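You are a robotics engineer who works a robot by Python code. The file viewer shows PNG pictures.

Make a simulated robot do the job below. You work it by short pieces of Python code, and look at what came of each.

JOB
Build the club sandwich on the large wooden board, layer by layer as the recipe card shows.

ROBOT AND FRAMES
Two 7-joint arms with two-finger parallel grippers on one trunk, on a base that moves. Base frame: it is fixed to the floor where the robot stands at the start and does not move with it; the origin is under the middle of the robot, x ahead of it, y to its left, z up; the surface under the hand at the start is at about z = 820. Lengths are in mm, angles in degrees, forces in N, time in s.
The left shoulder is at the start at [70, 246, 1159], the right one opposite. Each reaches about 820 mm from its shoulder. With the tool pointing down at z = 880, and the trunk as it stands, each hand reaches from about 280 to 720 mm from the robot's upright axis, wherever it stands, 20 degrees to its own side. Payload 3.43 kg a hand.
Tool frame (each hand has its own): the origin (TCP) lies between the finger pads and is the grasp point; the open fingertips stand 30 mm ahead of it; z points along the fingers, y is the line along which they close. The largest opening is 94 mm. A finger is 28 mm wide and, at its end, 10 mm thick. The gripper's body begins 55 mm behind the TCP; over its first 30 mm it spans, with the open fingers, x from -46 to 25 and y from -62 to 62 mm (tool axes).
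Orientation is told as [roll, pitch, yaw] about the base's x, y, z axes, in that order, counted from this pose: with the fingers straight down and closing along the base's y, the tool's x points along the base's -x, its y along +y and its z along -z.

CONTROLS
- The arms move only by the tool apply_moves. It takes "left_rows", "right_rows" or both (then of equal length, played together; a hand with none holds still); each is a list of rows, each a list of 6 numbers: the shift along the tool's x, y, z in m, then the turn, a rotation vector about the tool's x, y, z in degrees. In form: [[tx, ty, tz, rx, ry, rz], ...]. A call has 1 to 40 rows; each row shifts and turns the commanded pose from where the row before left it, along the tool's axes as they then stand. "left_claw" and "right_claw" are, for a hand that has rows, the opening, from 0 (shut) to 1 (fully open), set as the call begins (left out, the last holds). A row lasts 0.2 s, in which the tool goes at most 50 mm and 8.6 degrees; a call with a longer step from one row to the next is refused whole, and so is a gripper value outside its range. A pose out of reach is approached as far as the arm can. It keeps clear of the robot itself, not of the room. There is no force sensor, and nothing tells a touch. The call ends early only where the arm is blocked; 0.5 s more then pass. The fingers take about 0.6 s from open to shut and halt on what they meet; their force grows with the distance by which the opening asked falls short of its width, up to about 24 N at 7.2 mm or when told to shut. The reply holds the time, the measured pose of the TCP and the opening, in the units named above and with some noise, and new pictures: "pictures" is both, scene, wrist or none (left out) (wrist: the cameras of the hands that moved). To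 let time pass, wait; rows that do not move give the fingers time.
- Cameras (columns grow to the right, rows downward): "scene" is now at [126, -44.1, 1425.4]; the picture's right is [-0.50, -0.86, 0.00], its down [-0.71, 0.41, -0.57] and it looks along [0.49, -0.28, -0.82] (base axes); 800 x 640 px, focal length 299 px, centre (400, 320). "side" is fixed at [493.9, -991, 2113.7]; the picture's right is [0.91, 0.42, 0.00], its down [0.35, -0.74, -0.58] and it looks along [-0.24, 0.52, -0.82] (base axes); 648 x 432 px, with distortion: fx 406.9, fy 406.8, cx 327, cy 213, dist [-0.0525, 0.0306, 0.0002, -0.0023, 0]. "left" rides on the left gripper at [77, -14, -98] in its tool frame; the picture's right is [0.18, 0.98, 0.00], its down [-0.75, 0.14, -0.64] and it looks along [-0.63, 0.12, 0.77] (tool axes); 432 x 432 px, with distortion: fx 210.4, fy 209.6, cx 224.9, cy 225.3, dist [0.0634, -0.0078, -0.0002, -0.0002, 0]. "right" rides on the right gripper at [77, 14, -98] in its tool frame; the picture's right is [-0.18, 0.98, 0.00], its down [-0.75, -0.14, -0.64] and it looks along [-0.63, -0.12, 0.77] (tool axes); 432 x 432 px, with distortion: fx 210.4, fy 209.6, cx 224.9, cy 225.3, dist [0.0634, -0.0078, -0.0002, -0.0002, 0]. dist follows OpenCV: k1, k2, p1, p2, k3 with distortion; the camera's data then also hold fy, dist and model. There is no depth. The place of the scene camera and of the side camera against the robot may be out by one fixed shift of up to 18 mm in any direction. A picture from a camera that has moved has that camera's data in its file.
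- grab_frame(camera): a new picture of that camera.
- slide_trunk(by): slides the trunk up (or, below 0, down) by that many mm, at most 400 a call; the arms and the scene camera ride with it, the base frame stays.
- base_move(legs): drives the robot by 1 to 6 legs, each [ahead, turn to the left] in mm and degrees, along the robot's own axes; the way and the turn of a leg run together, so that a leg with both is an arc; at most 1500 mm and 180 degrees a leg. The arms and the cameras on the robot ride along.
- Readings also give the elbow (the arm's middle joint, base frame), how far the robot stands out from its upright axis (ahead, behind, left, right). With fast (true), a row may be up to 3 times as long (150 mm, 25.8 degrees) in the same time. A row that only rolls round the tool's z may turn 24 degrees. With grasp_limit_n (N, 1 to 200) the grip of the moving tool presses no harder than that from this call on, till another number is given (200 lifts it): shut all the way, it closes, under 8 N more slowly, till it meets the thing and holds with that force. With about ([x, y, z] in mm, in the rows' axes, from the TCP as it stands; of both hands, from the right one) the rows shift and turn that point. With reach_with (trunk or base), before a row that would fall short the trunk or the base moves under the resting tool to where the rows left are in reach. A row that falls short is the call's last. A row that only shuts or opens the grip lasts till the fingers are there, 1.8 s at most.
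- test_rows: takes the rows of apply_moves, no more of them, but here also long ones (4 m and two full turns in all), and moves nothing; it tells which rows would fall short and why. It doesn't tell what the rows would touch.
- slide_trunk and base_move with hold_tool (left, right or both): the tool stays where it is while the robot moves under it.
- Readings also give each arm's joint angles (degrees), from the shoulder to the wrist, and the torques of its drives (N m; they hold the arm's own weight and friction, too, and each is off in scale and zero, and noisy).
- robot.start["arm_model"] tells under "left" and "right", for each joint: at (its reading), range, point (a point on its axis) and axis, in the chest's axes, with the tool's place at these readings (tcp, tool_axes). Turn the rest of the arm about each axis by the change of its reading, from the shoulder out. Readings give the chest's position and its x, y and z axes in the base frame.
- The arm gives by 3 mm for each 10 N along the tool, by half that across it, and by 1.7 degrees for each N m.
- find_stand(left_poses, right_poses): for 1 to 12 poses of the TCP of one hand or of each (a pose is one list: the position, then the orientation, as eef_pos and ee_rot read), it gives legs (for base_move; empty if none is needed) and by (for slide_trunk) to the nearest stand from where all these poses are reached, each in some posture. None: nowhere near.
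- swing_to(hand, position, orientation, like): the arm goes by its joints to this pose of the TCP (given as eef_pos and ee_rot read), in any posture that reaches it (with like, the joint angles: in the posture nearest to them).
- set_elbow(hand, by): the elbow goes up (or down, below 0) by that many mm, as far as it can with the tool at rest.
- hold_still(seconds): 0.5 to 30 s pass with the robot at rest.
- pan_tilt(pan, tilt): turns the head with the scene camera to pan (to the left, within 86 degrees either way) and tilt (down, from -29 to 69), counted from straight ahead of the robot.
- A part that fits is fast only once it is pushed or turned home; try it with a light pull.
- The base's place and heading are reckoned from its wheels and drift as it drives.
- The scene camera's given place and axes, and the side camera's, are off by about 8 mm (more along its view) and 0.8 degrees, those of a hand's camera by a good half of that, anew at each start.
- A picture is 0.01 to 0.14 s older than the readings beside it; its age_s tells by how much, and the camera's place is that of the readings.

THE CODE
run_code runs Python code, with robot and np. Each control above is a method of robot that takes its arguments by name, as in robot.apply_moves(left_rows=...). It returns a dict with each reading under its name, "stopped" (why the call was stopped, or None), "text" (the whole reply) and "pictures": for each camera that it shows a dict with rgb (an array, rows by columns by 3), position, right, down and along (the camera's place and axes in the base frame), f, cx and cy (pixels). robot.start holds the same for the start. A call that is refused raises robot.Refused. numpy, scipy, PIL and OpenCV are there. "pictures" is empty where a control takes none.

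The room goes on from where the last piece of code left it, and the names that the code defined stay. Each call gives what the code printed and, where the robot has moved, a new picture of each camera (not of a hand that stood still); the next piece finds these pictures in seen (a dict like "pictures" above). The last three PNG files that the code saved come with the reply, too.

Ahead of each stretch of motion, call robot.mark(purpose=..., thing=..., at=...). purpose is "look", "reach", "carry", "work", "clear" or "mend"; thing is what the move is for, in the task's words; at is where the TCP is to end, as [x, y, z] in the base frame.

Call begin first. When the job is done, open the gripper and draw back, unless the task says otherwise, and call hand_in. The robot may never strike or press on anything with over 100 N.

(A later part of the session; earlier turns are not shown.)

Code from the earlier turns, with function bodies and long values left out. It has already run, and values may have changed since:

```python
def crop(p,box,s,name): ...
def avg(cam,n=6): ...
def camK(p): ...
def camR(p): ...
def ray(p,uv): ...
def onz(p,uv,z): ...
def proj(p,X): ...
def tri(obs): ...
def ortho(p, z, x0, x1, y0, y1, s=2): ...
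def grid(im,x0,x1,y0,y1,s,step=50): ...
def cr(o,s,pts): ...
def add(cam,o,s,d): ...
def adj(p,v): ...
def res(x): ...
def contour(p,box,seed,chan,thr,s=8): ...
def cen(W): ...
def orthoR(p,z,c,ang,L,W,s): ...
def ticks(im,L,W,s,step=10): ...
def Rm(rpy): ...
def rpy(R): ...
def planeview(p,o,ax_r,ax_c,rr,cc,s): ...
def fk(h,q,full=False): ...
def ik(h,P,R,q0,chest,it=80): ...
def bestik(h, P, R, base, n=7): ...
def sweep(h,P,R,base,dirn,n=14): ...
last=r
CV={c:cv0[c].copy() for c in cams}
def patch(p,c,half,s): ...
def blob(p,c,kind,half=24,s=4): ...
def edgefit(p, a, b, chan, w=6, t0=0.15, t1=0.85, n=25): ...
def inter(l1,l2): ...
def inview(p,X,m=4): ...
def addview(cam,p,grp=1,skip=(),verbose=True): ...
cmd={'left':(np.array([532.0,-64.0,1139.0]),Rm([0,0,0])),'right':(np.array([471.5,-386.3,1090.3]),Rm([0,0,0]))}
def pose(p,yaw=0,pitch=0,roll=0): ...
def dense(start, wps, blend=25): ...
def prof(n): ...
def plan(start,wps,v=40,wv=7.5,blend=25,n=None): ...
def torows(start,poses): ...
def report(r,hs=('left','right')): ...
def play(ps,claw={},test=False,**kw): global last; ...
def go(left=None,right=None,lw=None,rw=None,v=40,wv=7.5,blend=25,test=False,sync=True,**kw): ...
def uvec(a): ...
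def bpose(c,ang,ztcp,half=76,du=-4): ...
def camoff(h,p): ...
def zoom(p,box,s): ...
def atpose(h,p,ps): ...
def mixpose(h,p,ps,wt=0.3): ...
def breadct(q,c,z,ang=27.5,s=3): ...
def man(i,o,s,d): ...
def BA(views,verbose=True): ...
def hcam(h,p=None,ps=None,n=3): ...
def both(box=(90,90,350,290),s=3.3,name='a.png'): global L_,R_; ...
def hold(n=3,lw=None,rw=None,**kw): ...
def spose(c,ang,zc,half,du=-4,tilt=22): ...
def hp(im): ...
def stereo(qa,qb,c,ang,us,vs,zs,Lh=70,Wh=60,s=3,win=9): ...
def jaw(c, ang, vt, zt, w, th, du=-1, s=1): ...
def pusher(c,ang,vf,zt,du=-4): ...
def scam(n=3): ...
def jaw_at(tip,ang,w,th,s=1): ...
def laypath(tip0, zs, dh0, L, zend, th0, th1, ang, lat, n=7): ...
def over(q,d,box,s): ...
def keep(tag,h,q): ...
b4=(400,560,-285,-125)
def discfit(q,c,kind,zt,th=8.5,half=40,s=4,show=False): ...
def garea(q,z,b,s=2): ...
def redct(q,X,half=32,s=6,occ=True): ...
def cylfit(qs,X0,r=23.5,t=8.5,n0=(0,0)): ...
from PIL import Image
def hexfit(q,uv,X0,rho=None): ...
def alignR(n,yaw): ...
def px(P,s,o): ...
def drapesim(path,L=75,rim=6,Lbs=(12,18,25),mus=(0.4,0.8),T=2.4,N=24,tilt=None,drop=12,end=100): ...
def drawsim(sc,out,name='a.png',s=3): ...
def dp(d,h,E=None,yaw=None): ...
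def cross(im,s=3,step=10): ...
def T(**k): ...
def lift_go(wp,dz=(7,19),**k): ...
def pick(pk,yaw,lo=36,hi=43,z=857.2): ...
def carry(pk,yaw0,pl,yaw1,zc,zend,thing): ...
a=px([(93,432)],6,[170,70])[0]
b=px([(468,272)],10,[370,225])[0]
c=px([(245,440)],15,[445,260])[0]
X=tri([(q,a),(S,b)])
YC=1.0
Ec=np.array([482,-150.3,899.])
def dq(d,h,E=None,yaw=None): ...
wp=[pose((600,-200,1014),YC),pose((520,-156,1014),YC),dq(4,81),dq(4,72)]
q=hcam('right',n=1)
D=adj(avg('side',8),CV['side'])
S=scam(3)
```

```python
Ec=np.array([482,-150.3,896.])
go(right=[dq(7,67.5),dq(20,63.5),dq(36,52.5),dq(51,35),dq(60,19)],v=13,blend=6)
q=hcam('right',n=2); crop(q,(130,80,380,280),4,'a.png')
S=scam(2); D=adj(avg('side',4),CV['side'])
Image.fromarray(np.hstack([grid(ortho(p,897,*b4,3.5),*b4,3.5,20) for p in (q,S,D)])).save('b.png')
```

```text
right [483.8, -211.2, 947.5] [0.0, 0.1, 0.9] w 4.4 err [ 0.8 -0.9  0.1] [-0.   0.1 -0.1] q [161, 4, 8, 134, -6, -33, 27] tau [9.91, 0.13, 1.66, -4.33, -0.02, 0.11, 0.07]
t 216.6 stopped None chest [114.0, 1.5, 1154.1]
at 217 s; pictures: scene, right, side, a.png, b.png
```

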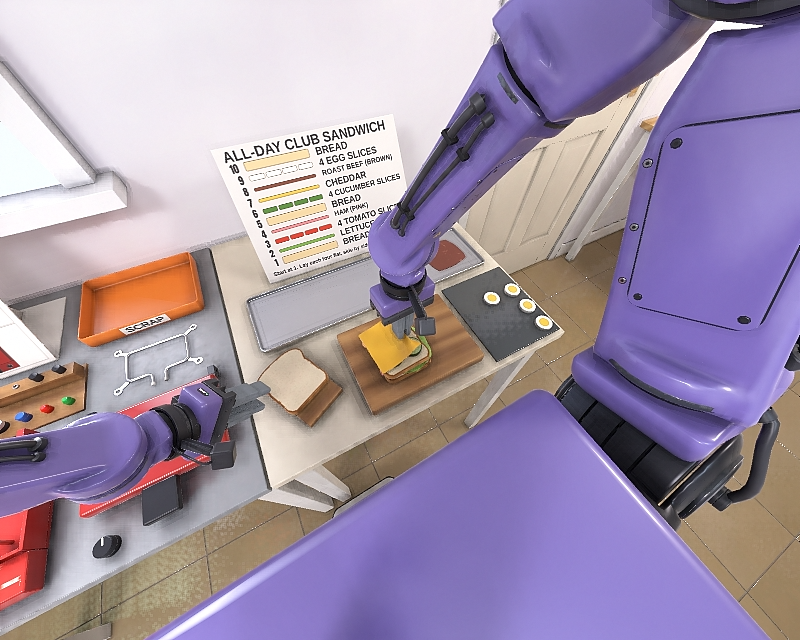

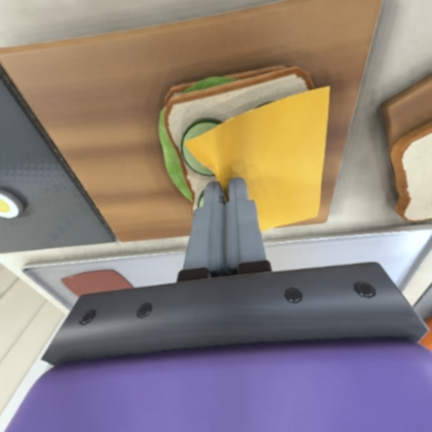

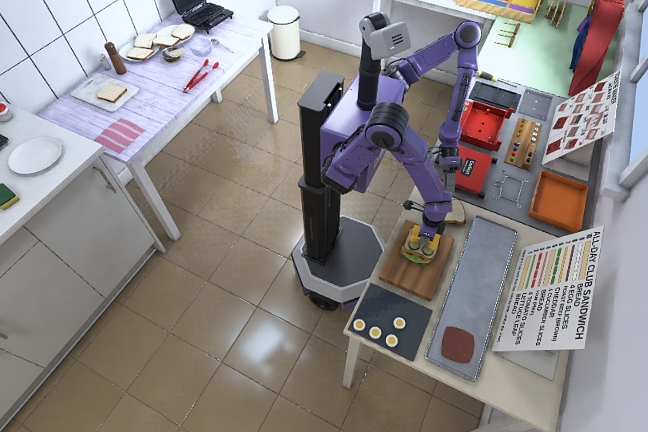

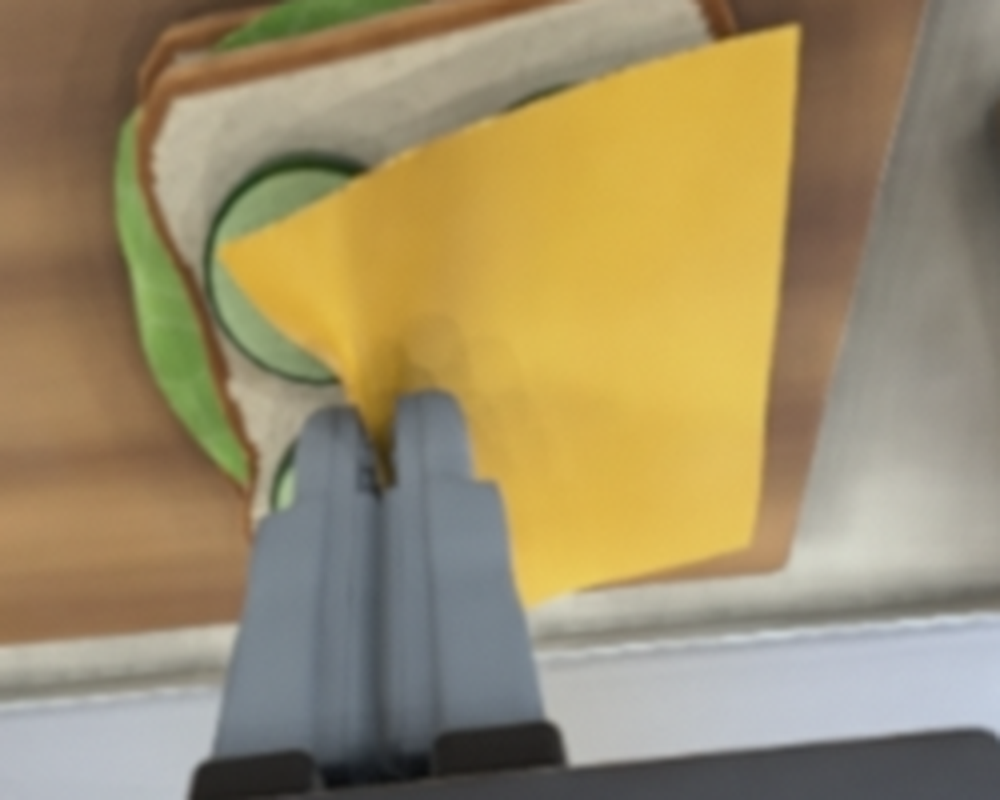

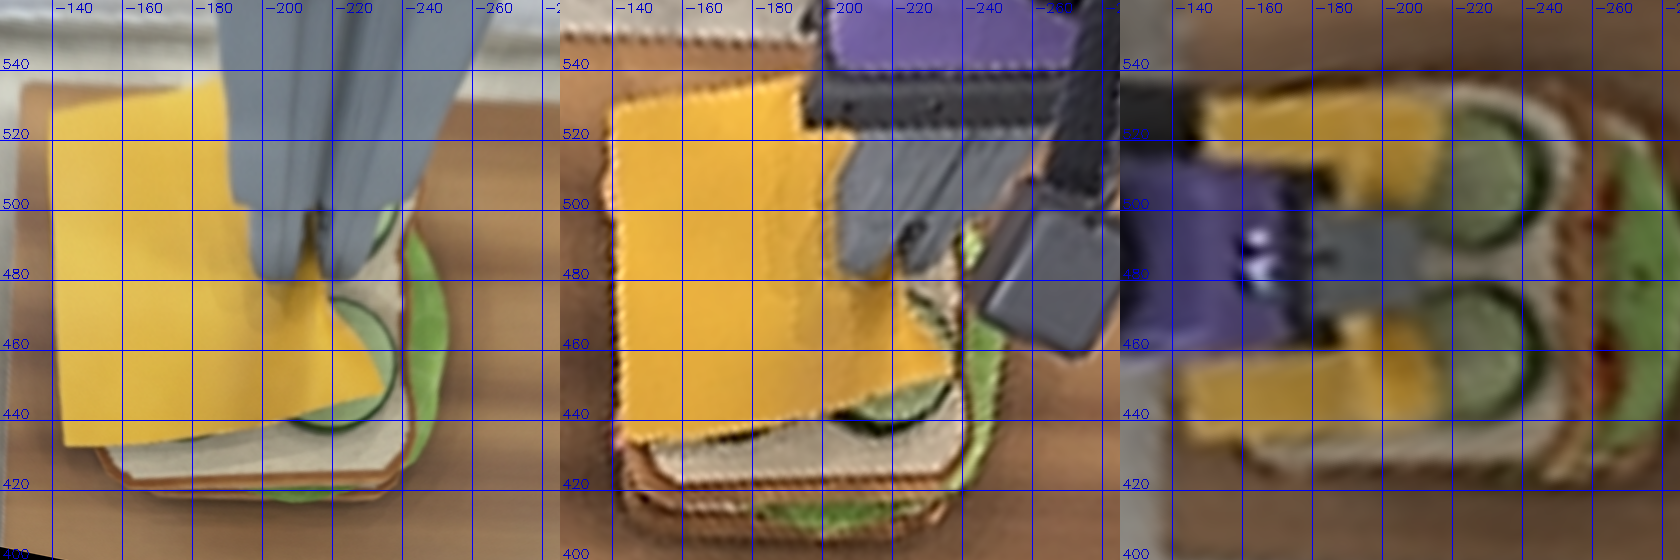

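```python
go(right=[dq(70,15,yaw=0.3),dq(76,7,yaw=0),dq(75,-1.5,yaw=0)],v=8,blend=4)
q=hcam('right',n=2); crop(q,(130,100,330,280),4.5,'a.png')
robot.mark(purpose='clear',thing='cheddar',at=list(dq(83,30)[0]))
play({'right':[dq(79,-1.5,yaw=0),dq(83,-1,yaw=0),dq(84,4,yaw=0),dq(84,14,yaw=0)]},{'right':26},grasp_limit_n=200)
q=hcam('right',n=2); crop(q,(130,100,330,280),4.5,'b.png')
```

```text
right [482.6, -226.6, 927.2] [0.0, 0.1, -0.1] w 4.4 err [ 0.6 -1.3  0.3] [ 0.   0.1 -0.1] q [157, 5, 5, 134, -8, -29, 24] tau [8.93, -0.59, 1.66, -3.95, -0.01, 0.17, 0.07]
t 218.0 stopped None chest [114.1, 1.5, 1154.1]
right [481.9, -234.8, 942.7] [0.0, 0.0, -0.1] w 26.4 err [-0.1 -0.5  0.3] [ 0.   0.  -0.1] q [160, 6, 4, 134, -8, -32, 24] tau [9.26, -0.48, 2.17, -4.6, 0.13, 0.0, 0.13]
t 219.4 stopped None chest [114.2, 1.0, 1154.5]
at 219 s; pictures: scene, right, side, a.png, b.png
```

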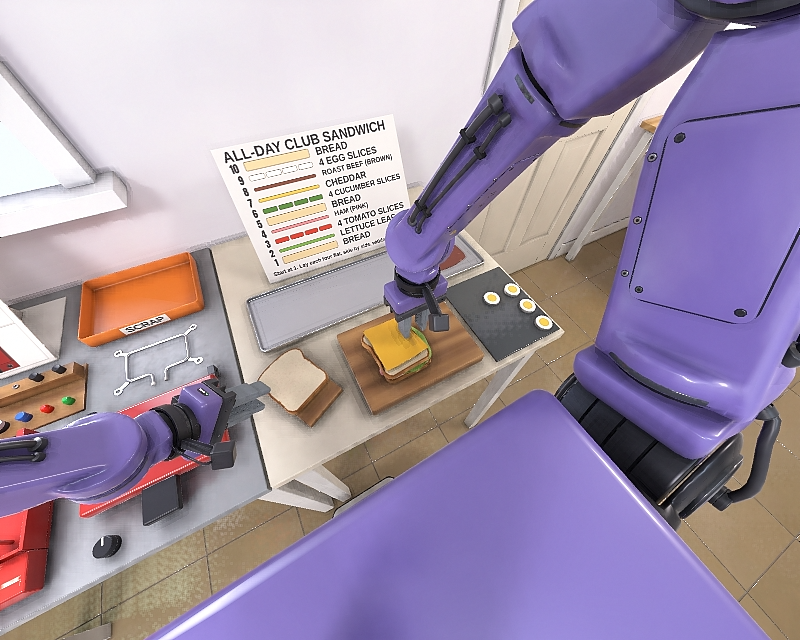

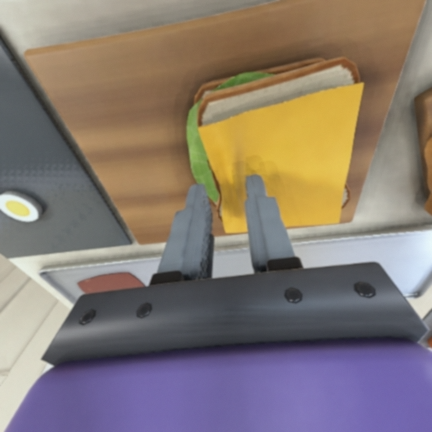

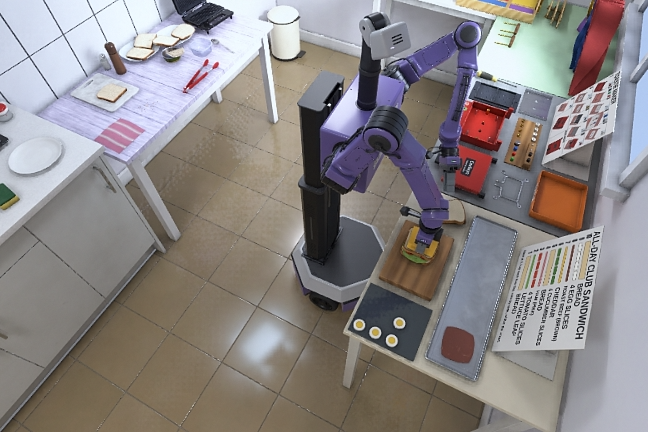

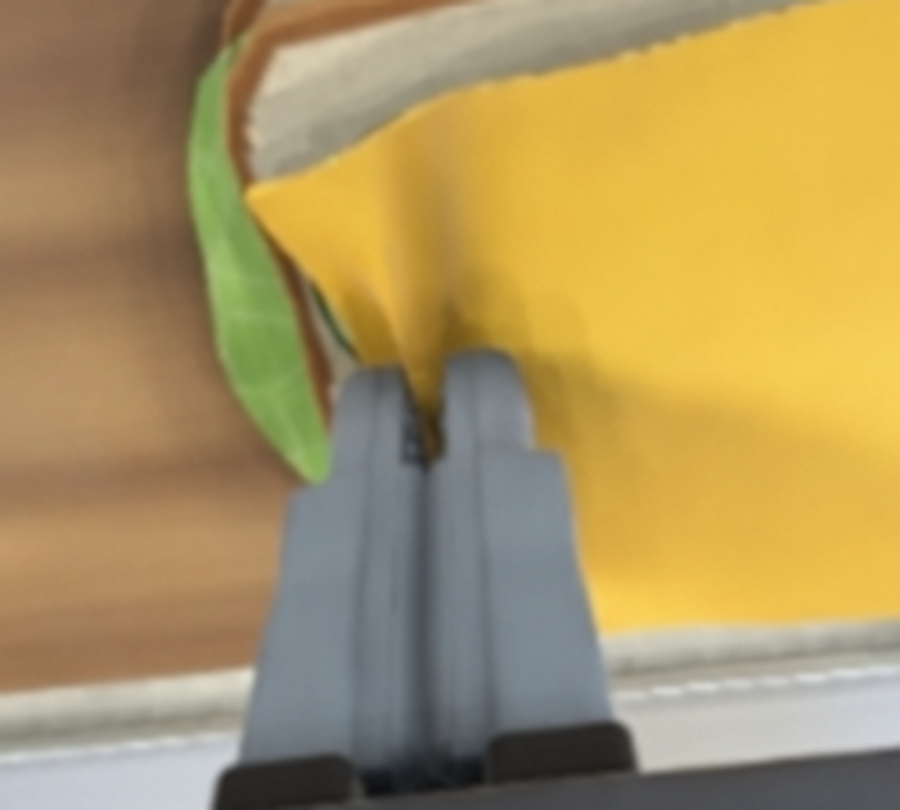

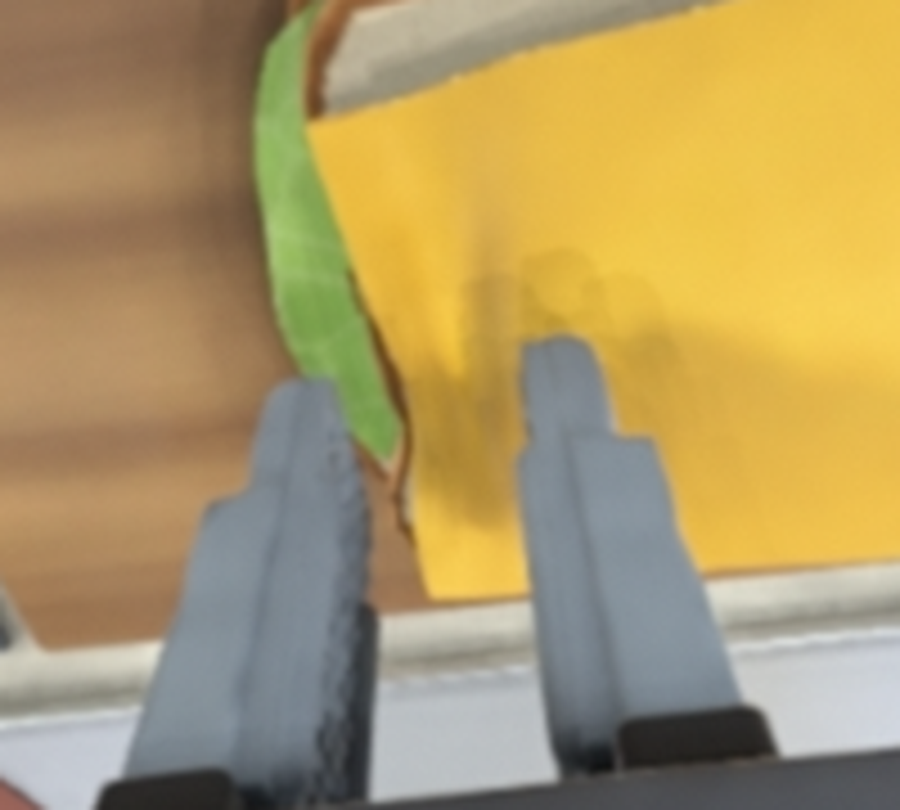

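```python
bc=np.array([698,-472.]); u,v=uvec(5); pb=bc-36*v[:2]
robot.mark(purpose='reach',thing='roast beef',at=[*pb,853.3])
wp=[pose((520,-275,962),1),pose((680,-480,935),5),pose((*pb,905),5),pose((*pb,880),5)]
assert 'every row' in go(right=wp,v=45,test=True)
go(right=wp,v=45,rw=27)
q=hcam('right',n=4); S=scam(4); D=adj(avg('side',4),CV['side'])
bh=(625,775,-550,-400)
Image.fromarray(grid(ortho(q,823.6,*bh,5),*bh,5,step=20)).save('c.png')
Image.fromarray(np.hstack([grid(ortho(p,896,*b4,4),*b4,4,20) for p in (S,D)])).save('b.png'); crop(S,(340,300,450,400),7,'a.png')
```

```text
11 rows: every row is in reach
right [701.5, -510.0, 878.5] [0.0, 0.1, 4.7] w 26.4 err [ 0.4 -2.1 -1.5] [-0.   0.1 -0.3] q [112, 33, 6, 52, -1, -69, -5] tau [17.27, -4.68, 2.58, -6.72, -0.02, 0.09, 0.08]
t 222.1 stopped None chest [114.5, 0.9, 1154.4]
at 222 s; pictures: scene, right, side, c.png, b.png, a.png
```

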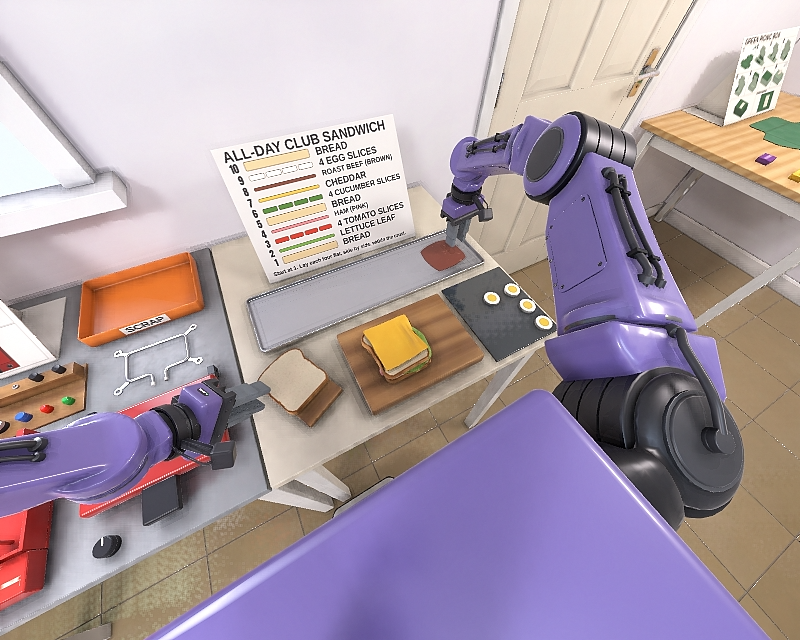

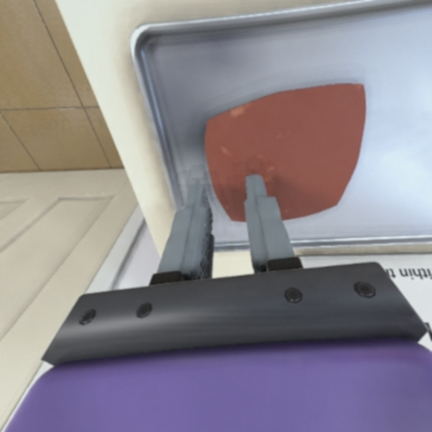

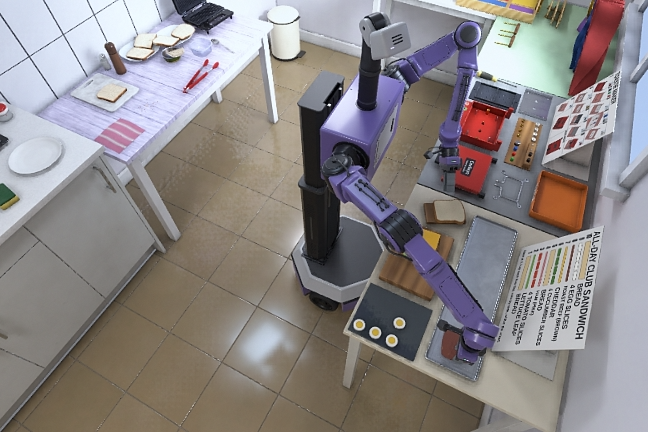

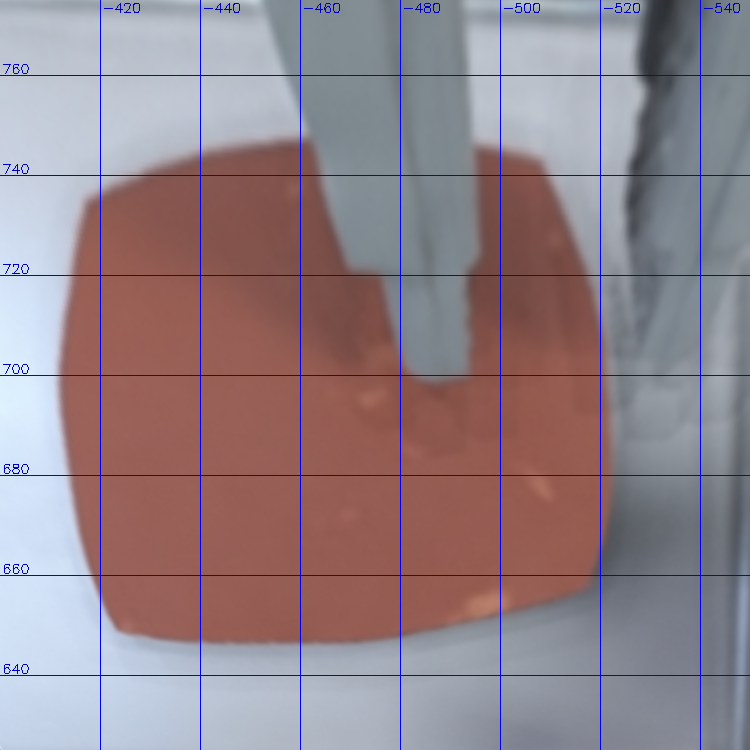

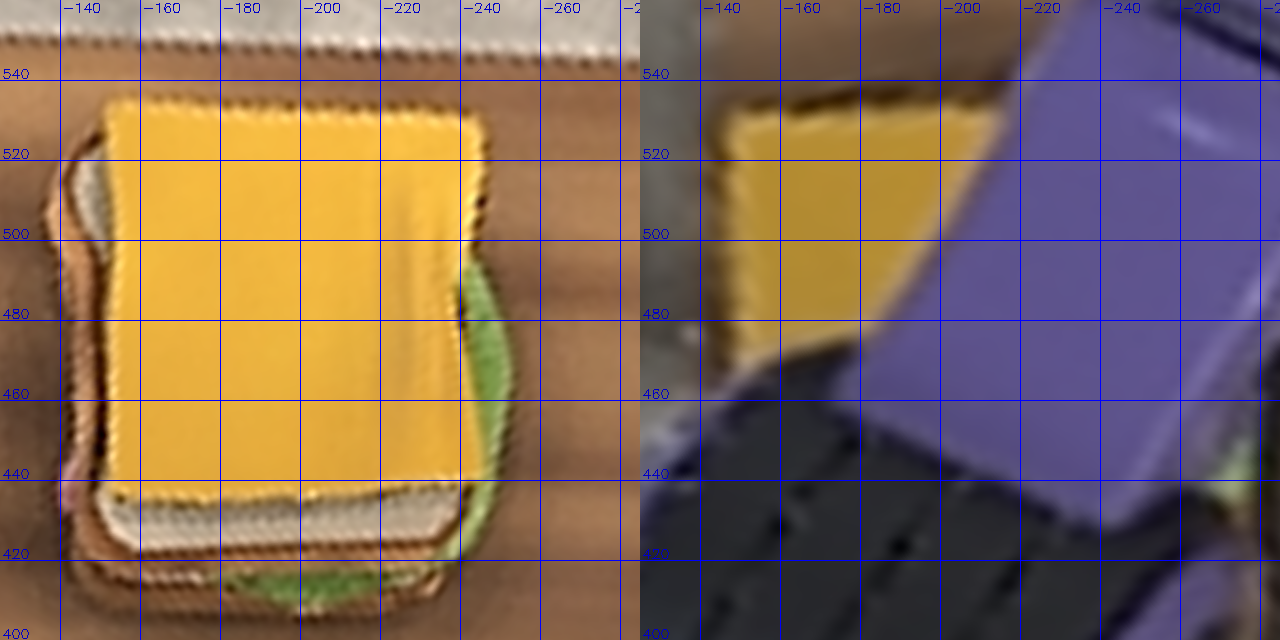

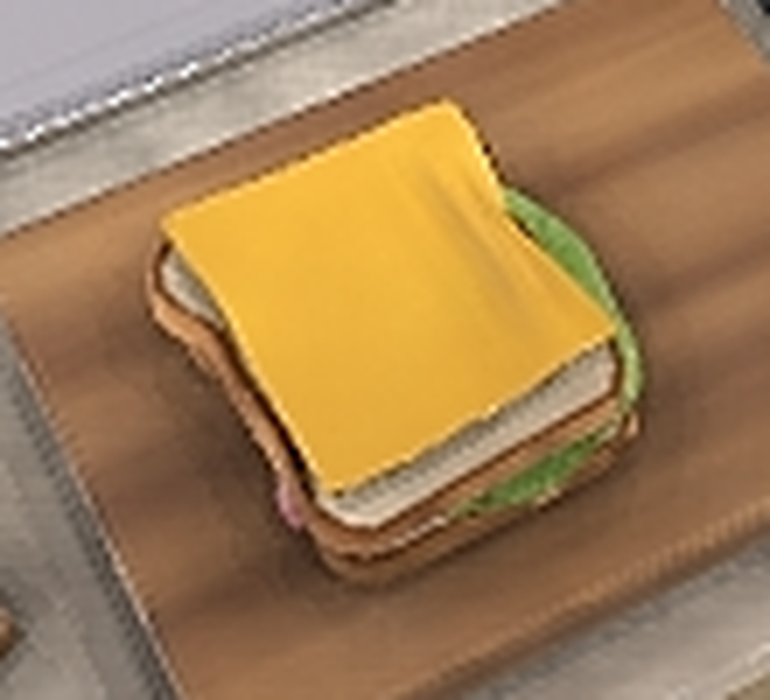

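```python
pb=np.array([699.3,-504.8])
go(right=[pose((*pb,853.3),5)],v=13)
q=hcam('right',n=2); crop(q,(150,100,310,260),5,'b.png')
play({'right':[cmd['right']]},{'right':11},grasp_limit_n=12)
q=hcam('right',n=3); crop(q,(150,60,390,260),4,'a.png')
```

```text
right [699.5, -506.2, 855.3] [-0.1, -0.1, 4.8] w 26.2 err [ 0.2 -1.4  2. ] [-0.1 -0.1 -0.2] q [109, 33, 6, 52, -1, -66, -6] tau [13.41, -2.99, 2.89, -5.21, 0.27, -0.07, 0.07]
t 223.1 stopped None chest [112.7, 1.8, 1154.9]
right [699.2, -505.6, 855.6] [0.0, -0.2, 5.0] w 10.9 err [-0.1 -0.8  2.3] [ 0.  -0.2  0. ] q [109, 33, 6, 52, -1, -66, -6] tau [13.97, -2.77, 2.16, -4.9, 0.01, 0.09, 0.08]
t 224.3 stopped None chest [112.9, 1.9, 1154.7]
at 224 s; pictures: scene, right, side, b.png, a.png
```

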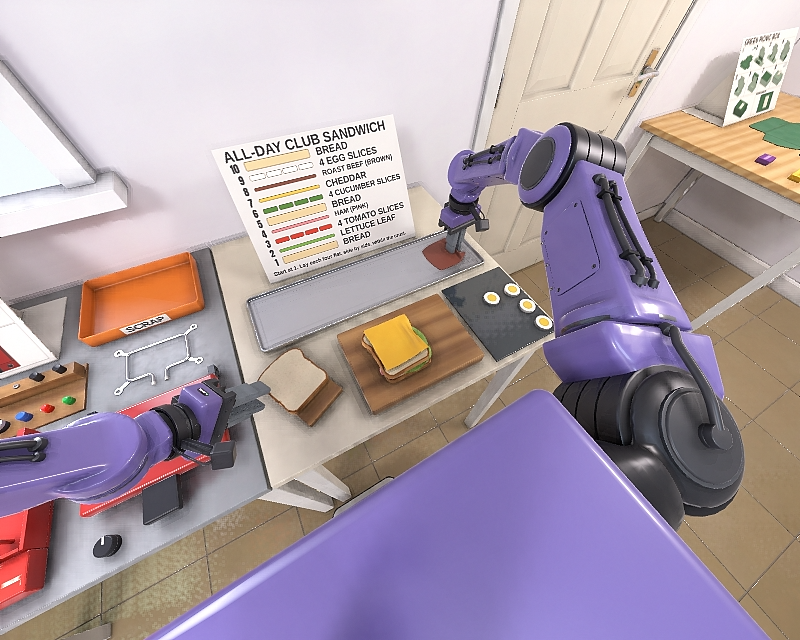

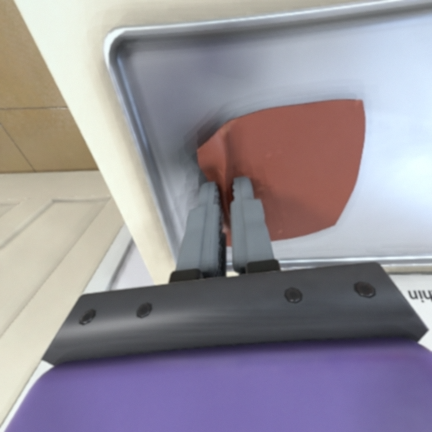

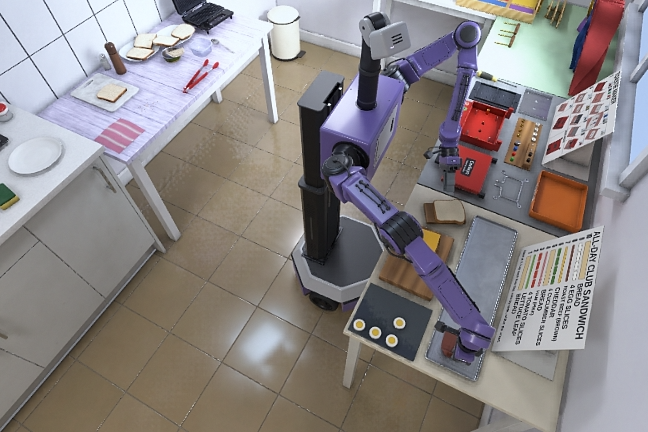

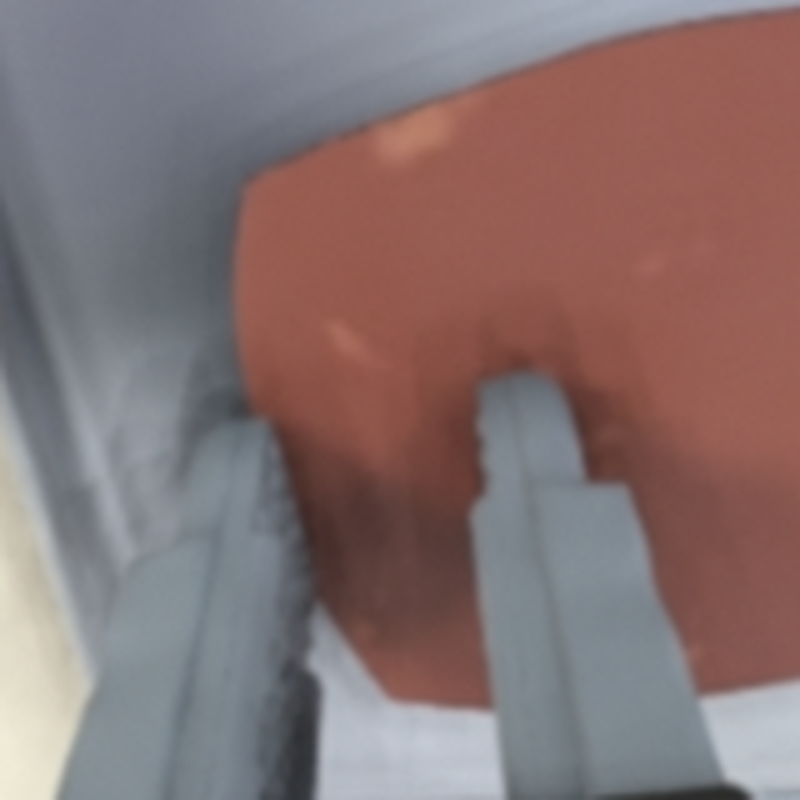

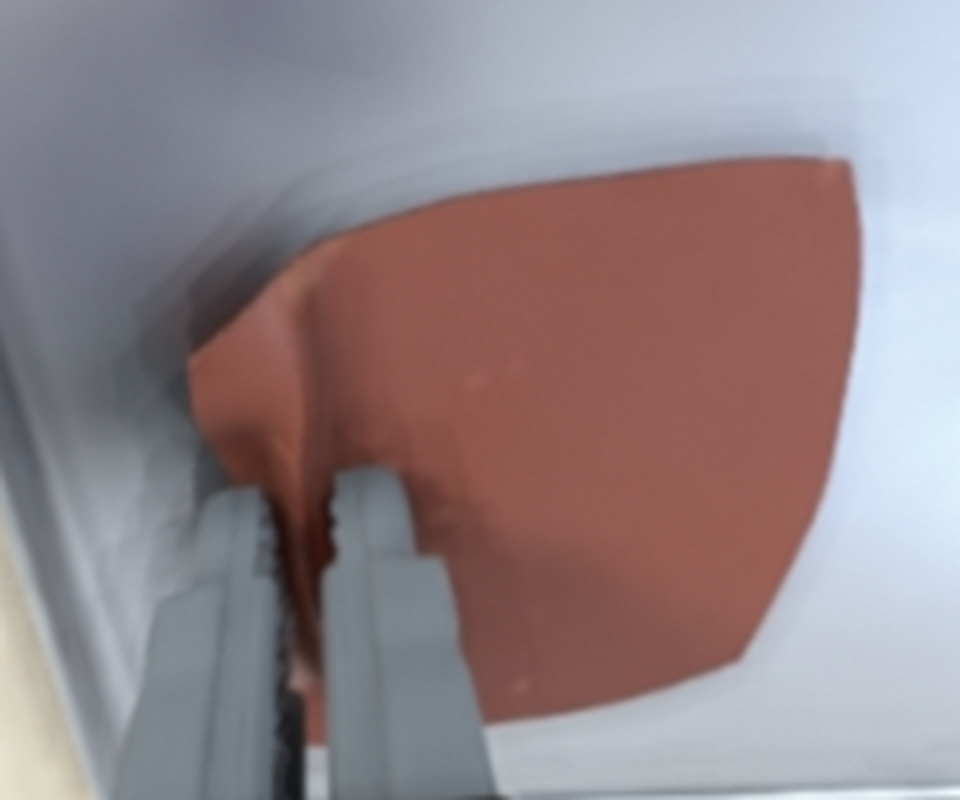

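```python
play({'right':[cmd['right']]},{'right':2.0},grasp_limit_n=8)
q=hcam('right',n=2); crop(q,(150,60,390,260),4,'b.png')
print(onz(q,px([(860,270)],4,[150,60])[0],823.6))
robot.mark(purpose='carry',thing='roast beef',at=[482,-226,932])
u,v=uvec(5); p0=cmd['right'][0]
wp=[pose(p0+3*v+[0,0,30],5),pose(p0+25*v+[0,0,85],5),pose(p0+50*v+[-25,0,130],5)]
assert 'every row' in go(right=wp,v=24,blend=20,test=True)
go(right=wp,v=24,blend=20)
for i in range(6): robot.grab_frame(camera='right')
q=hcam('right',n=1); S=scam(1); D=adj(avg('side',4),CV['side'])
crop(q,(170,70,290,210),6,'a.png'); crop(S,(405,200,475,290),9,'b.png'); crop(D,(425,290,495,345),13,'c.png')
```

```text
right [699.4, -505.8, 855.6] [0.0, 0.3, 5.1] w 4.0 err [ 0.1 -1.   2.3] [-0.   0.3  0.1] q [109, 33, 6, 51, -1, -67, -6] tau [13.41, -3.26, 1.99, -5.73, -0.13, 0.1, 0.11]
t 225.6 stopped None chest [113.0, 1.9, 1154.7]
[ 662.58038173 -426.4500078   823.6       ]
8 rows: every row is in reach
right [670.2, -457.4, 983.5] [0.0, 0.3, 4.9] w 4.0 err [ 0.3 -2.4  0.2] [-0.   0.3 -0.1] q [137, 30, -1, 75, -5, -71, 5] tau [14.49, -7.33, 3.78, -6.82, 0.15, 0.0, 0.14]
t 227.7 stopped None chest [115.5, 0.8, 1155.8]
at 231 s; pictures: scene, right, side, a.png, b.png, c.png
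```

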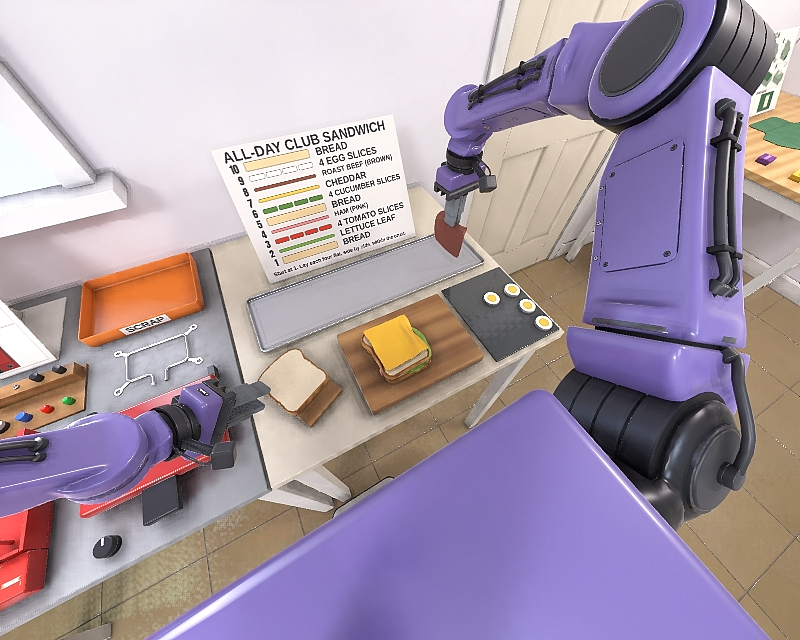

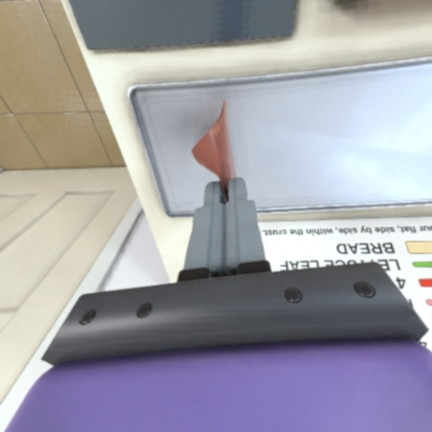

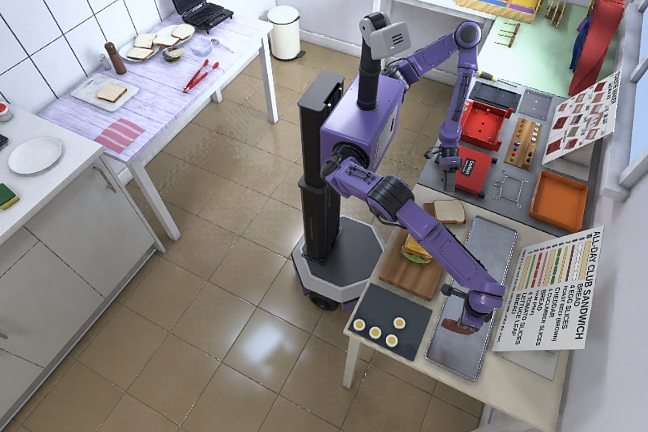

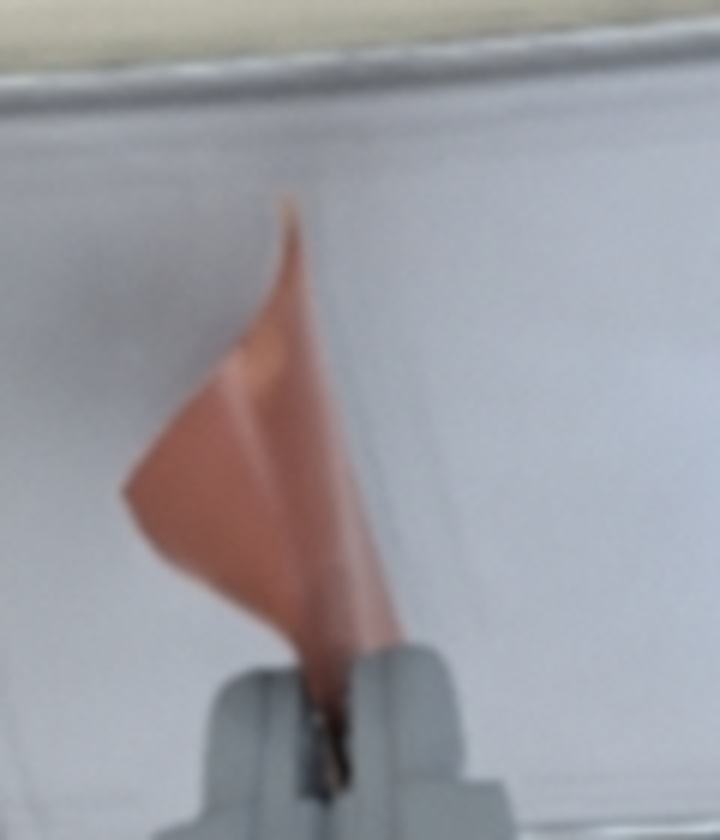

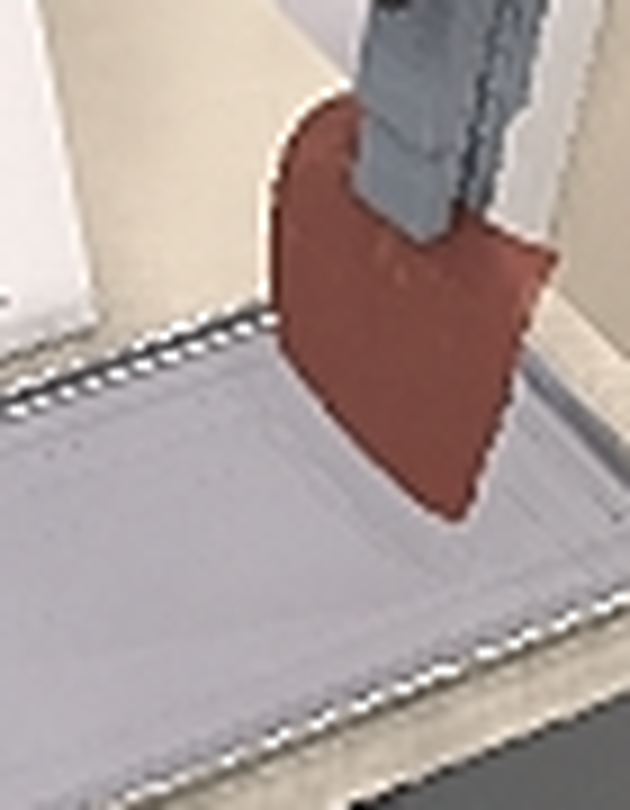

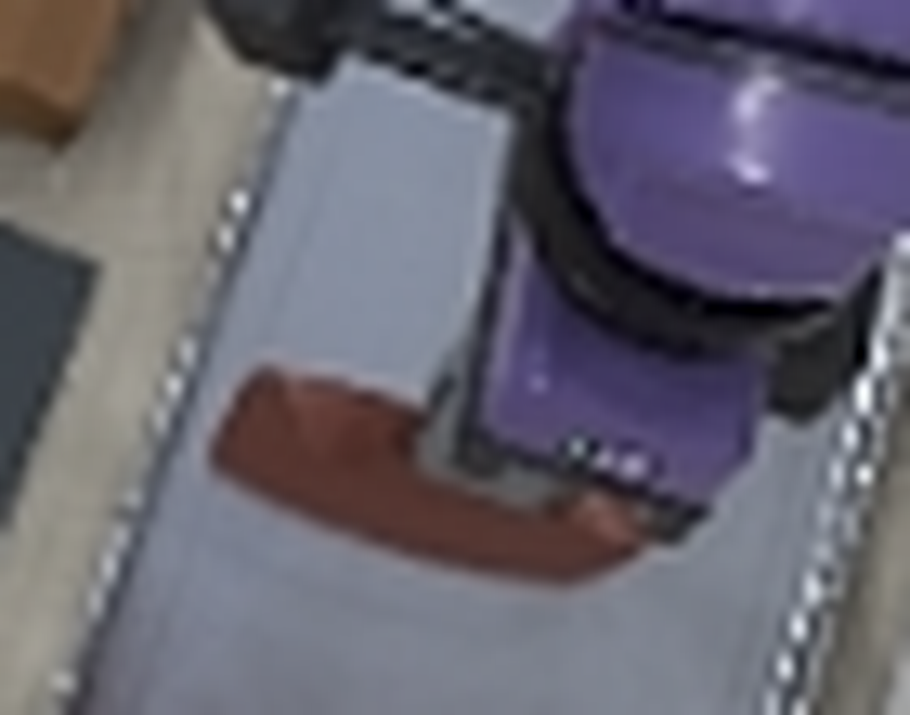

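```python
u,v=uvec(5); Rb=np.array([u,v,[0,0,1]])
a=px([(288,196)],6,[170,70])[0]; b=px([(458,522)],9,[405,200])[0]; c=px([(210,462)],13,[425,290])[0]
X=tri([(q,a),(S,b),(D,c)]); print((Rb@(X-np.array(last['right_eef_pos']))).round(1))
b=px([(279,345)],9,[405,200])[0]; c=px([(570,588)],13,[425,290])[0]
X=tri([(S,b),(D,c)]); print((Rb@(X-np.array(last['right_eef_pos']))).round(1))
```

```text
[ -43.     5.2 -108.3]
[  43.     3.5 -107.1]
at 231 s; pictures: none, as the robot has not moved
```

```python
P2=[(-3,86),(0,76),(19,73),(38,63),(56,47),(70,27),(80,11),(82.5,1.5)]
drawsim(*drapesim(P2,L=83,rim=6,Lbs=(10,14,18),mus=(0.6,1.2),T=3.0,drop=9),'a.png')
```

```text
at 231 s; pictures: a.png
```

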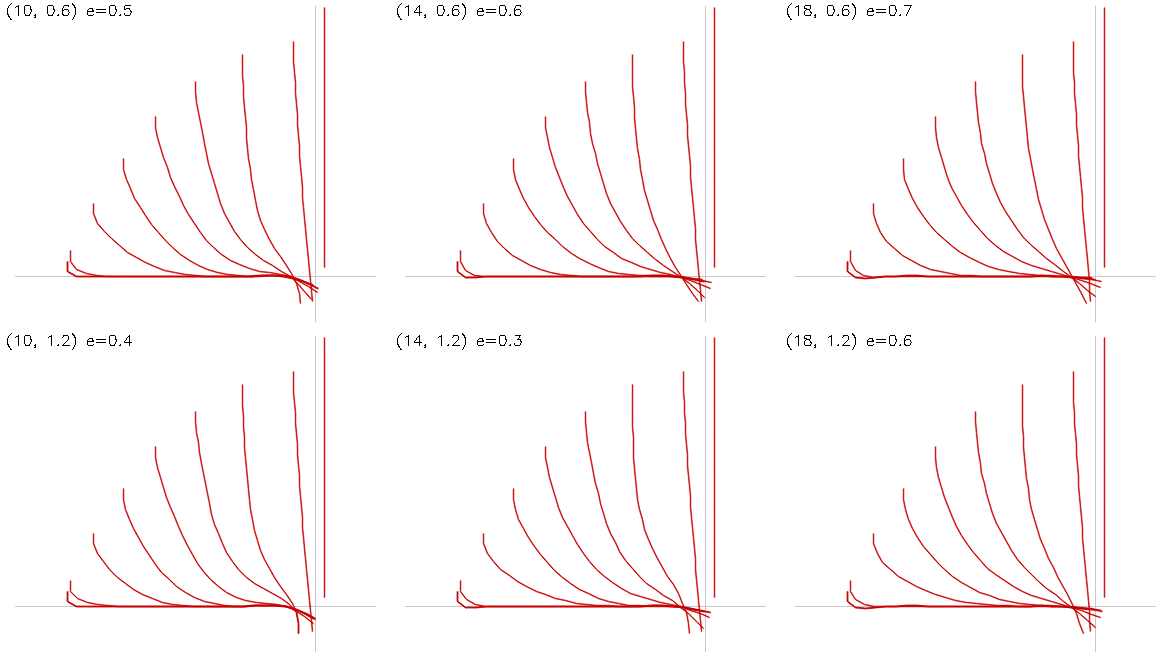

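```python
YC=0.5; Ec=np.array([482,-144.3,899.])
robot.mark(purpose='carry',thing='roast beef',at=list(dq(83,0)[0]))
wp=[pose((625,-300,1028),3),pose((540,-150,1030),YC),dq(0,93),dq(0,82)]
dr=[dq(3,75.5),dq(20,73),dq(39,63.5),dq(57,47),dq(71,26)]
assert 'every row' in go(right=wp+dr,v=30,test=True)
go(right=wp,v=30,blend=35)
for i in range(4): robot.grab_frame(camera='right')
q=hcam('right',n=1); crop(q,(90,60,330,260),4,'a.png')
S=scam(1); crop(S,(340,280,450,390),7,'b.png')
```

```text
18 rows: every row is in reach
right [484.0, -144.3, 1013.6] [0.0, 0.2, 0.6] w 4.0 err [2.  0.  0.2] [-0.   0.2  0.1] q [169, 4, 21, 130, 2, -49, 40] tau [8.06, 1.34, 1.85, -6.17, 0.13, 0.04, 0.09]
t 234.5 stopped None chest [115.7, 1.2, 1155.4]
at 236 s; pictures: scene, right, side, a.png, b.png
```

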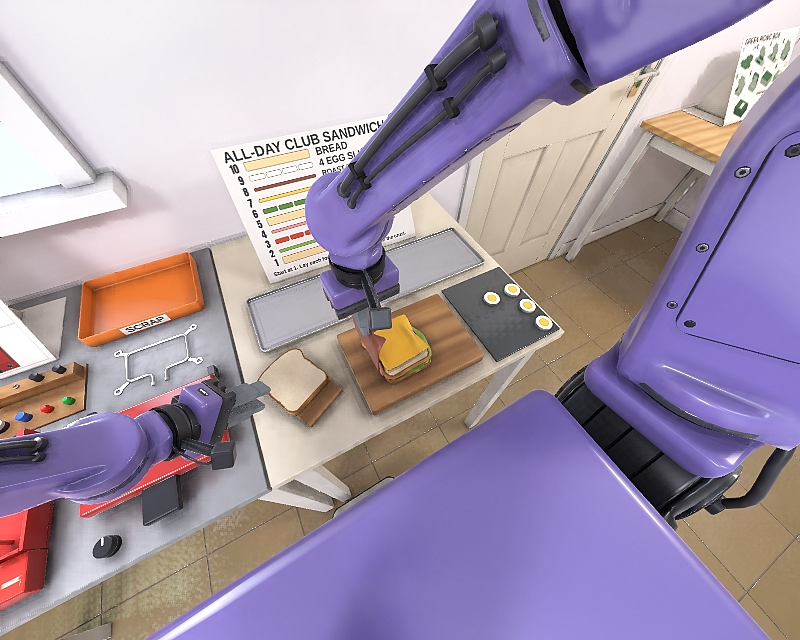

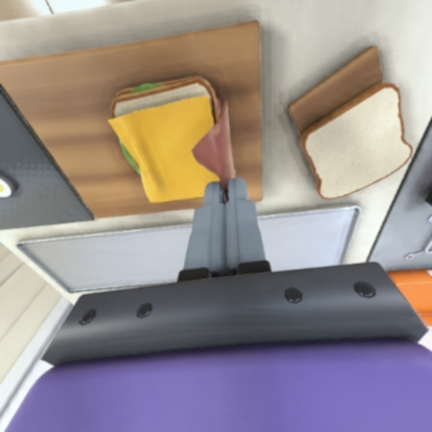

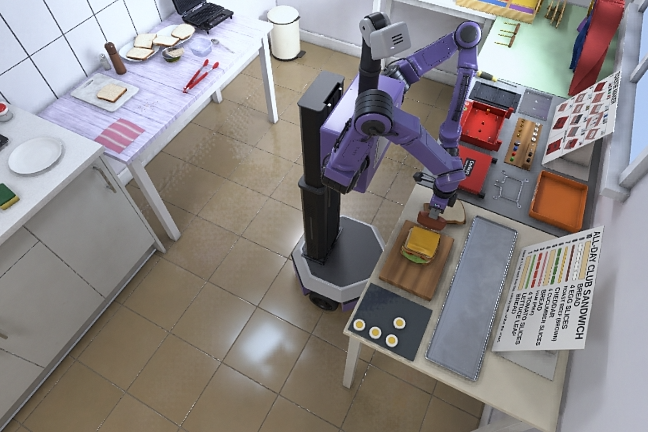

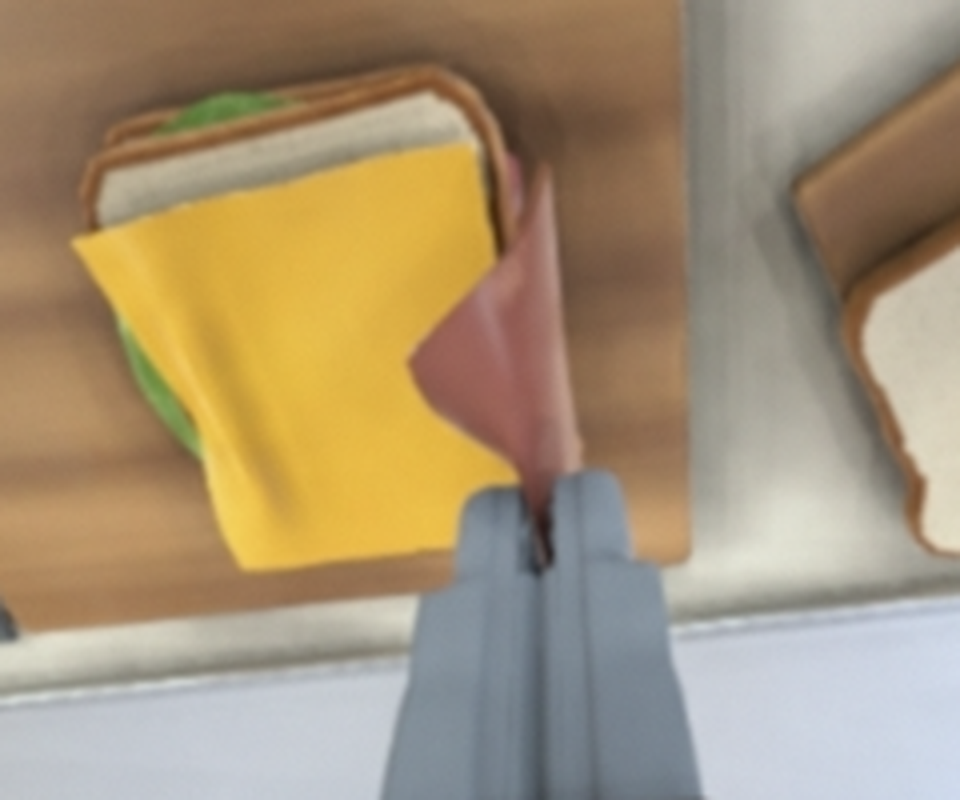

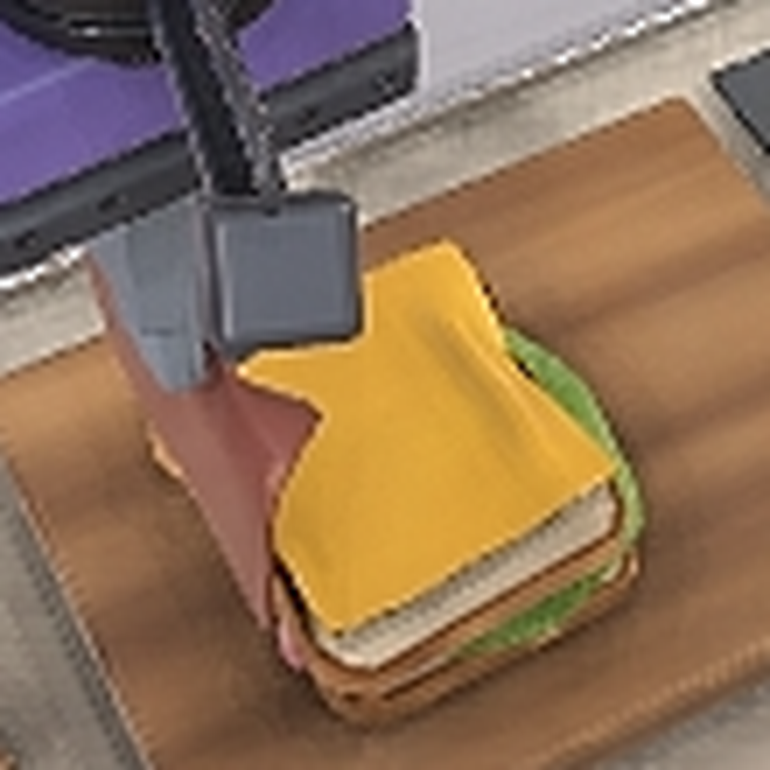

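```python
D=adj(avg('side',6),CV['side']); S=scam(3); q=hcam('right',n=3)
Image.fromarray(np.hstack([grid(ortho(p,897,*b4,3.5),*b4,3.5,20) for p in (q,S,D)])).save('c.png')
Ec=np.array([480.8,-144.3,899.])
go(right=[dq(3,75.5),dq(20,73),dq(39,63.5),dq(57,47),dq(71,26)],v=14,blend=5)
q=hcam('right',n=2); crop(q,(130,80,380,280),4,'a.png')
S=scam(2); D=adj(avg('side',4),CV['side'])
Image.fromarray(np.hstack([grid(ortho(p,899,*b4,3.5),*b4,3.5,20) for p in (q,S,D)])).save('b.png')
```

```text
right [482.2, -215.6, 957.2] [0.0, 0.3, 0.2] w 4.0 err [ 0.8 -0.3 -0.2] [-0.   0.3 -0.3] q [163, 7, 8, 134, -9, -36, 30] tau [9.13, -1.02, 1.96, -4.57, 0.04, 0.1, 0.11]
t 237.9 stopped None chest [115.6, 0.7, 1155.4]
at 238 s; pictures: scene, right, side, c.png, a.png, b.png
```

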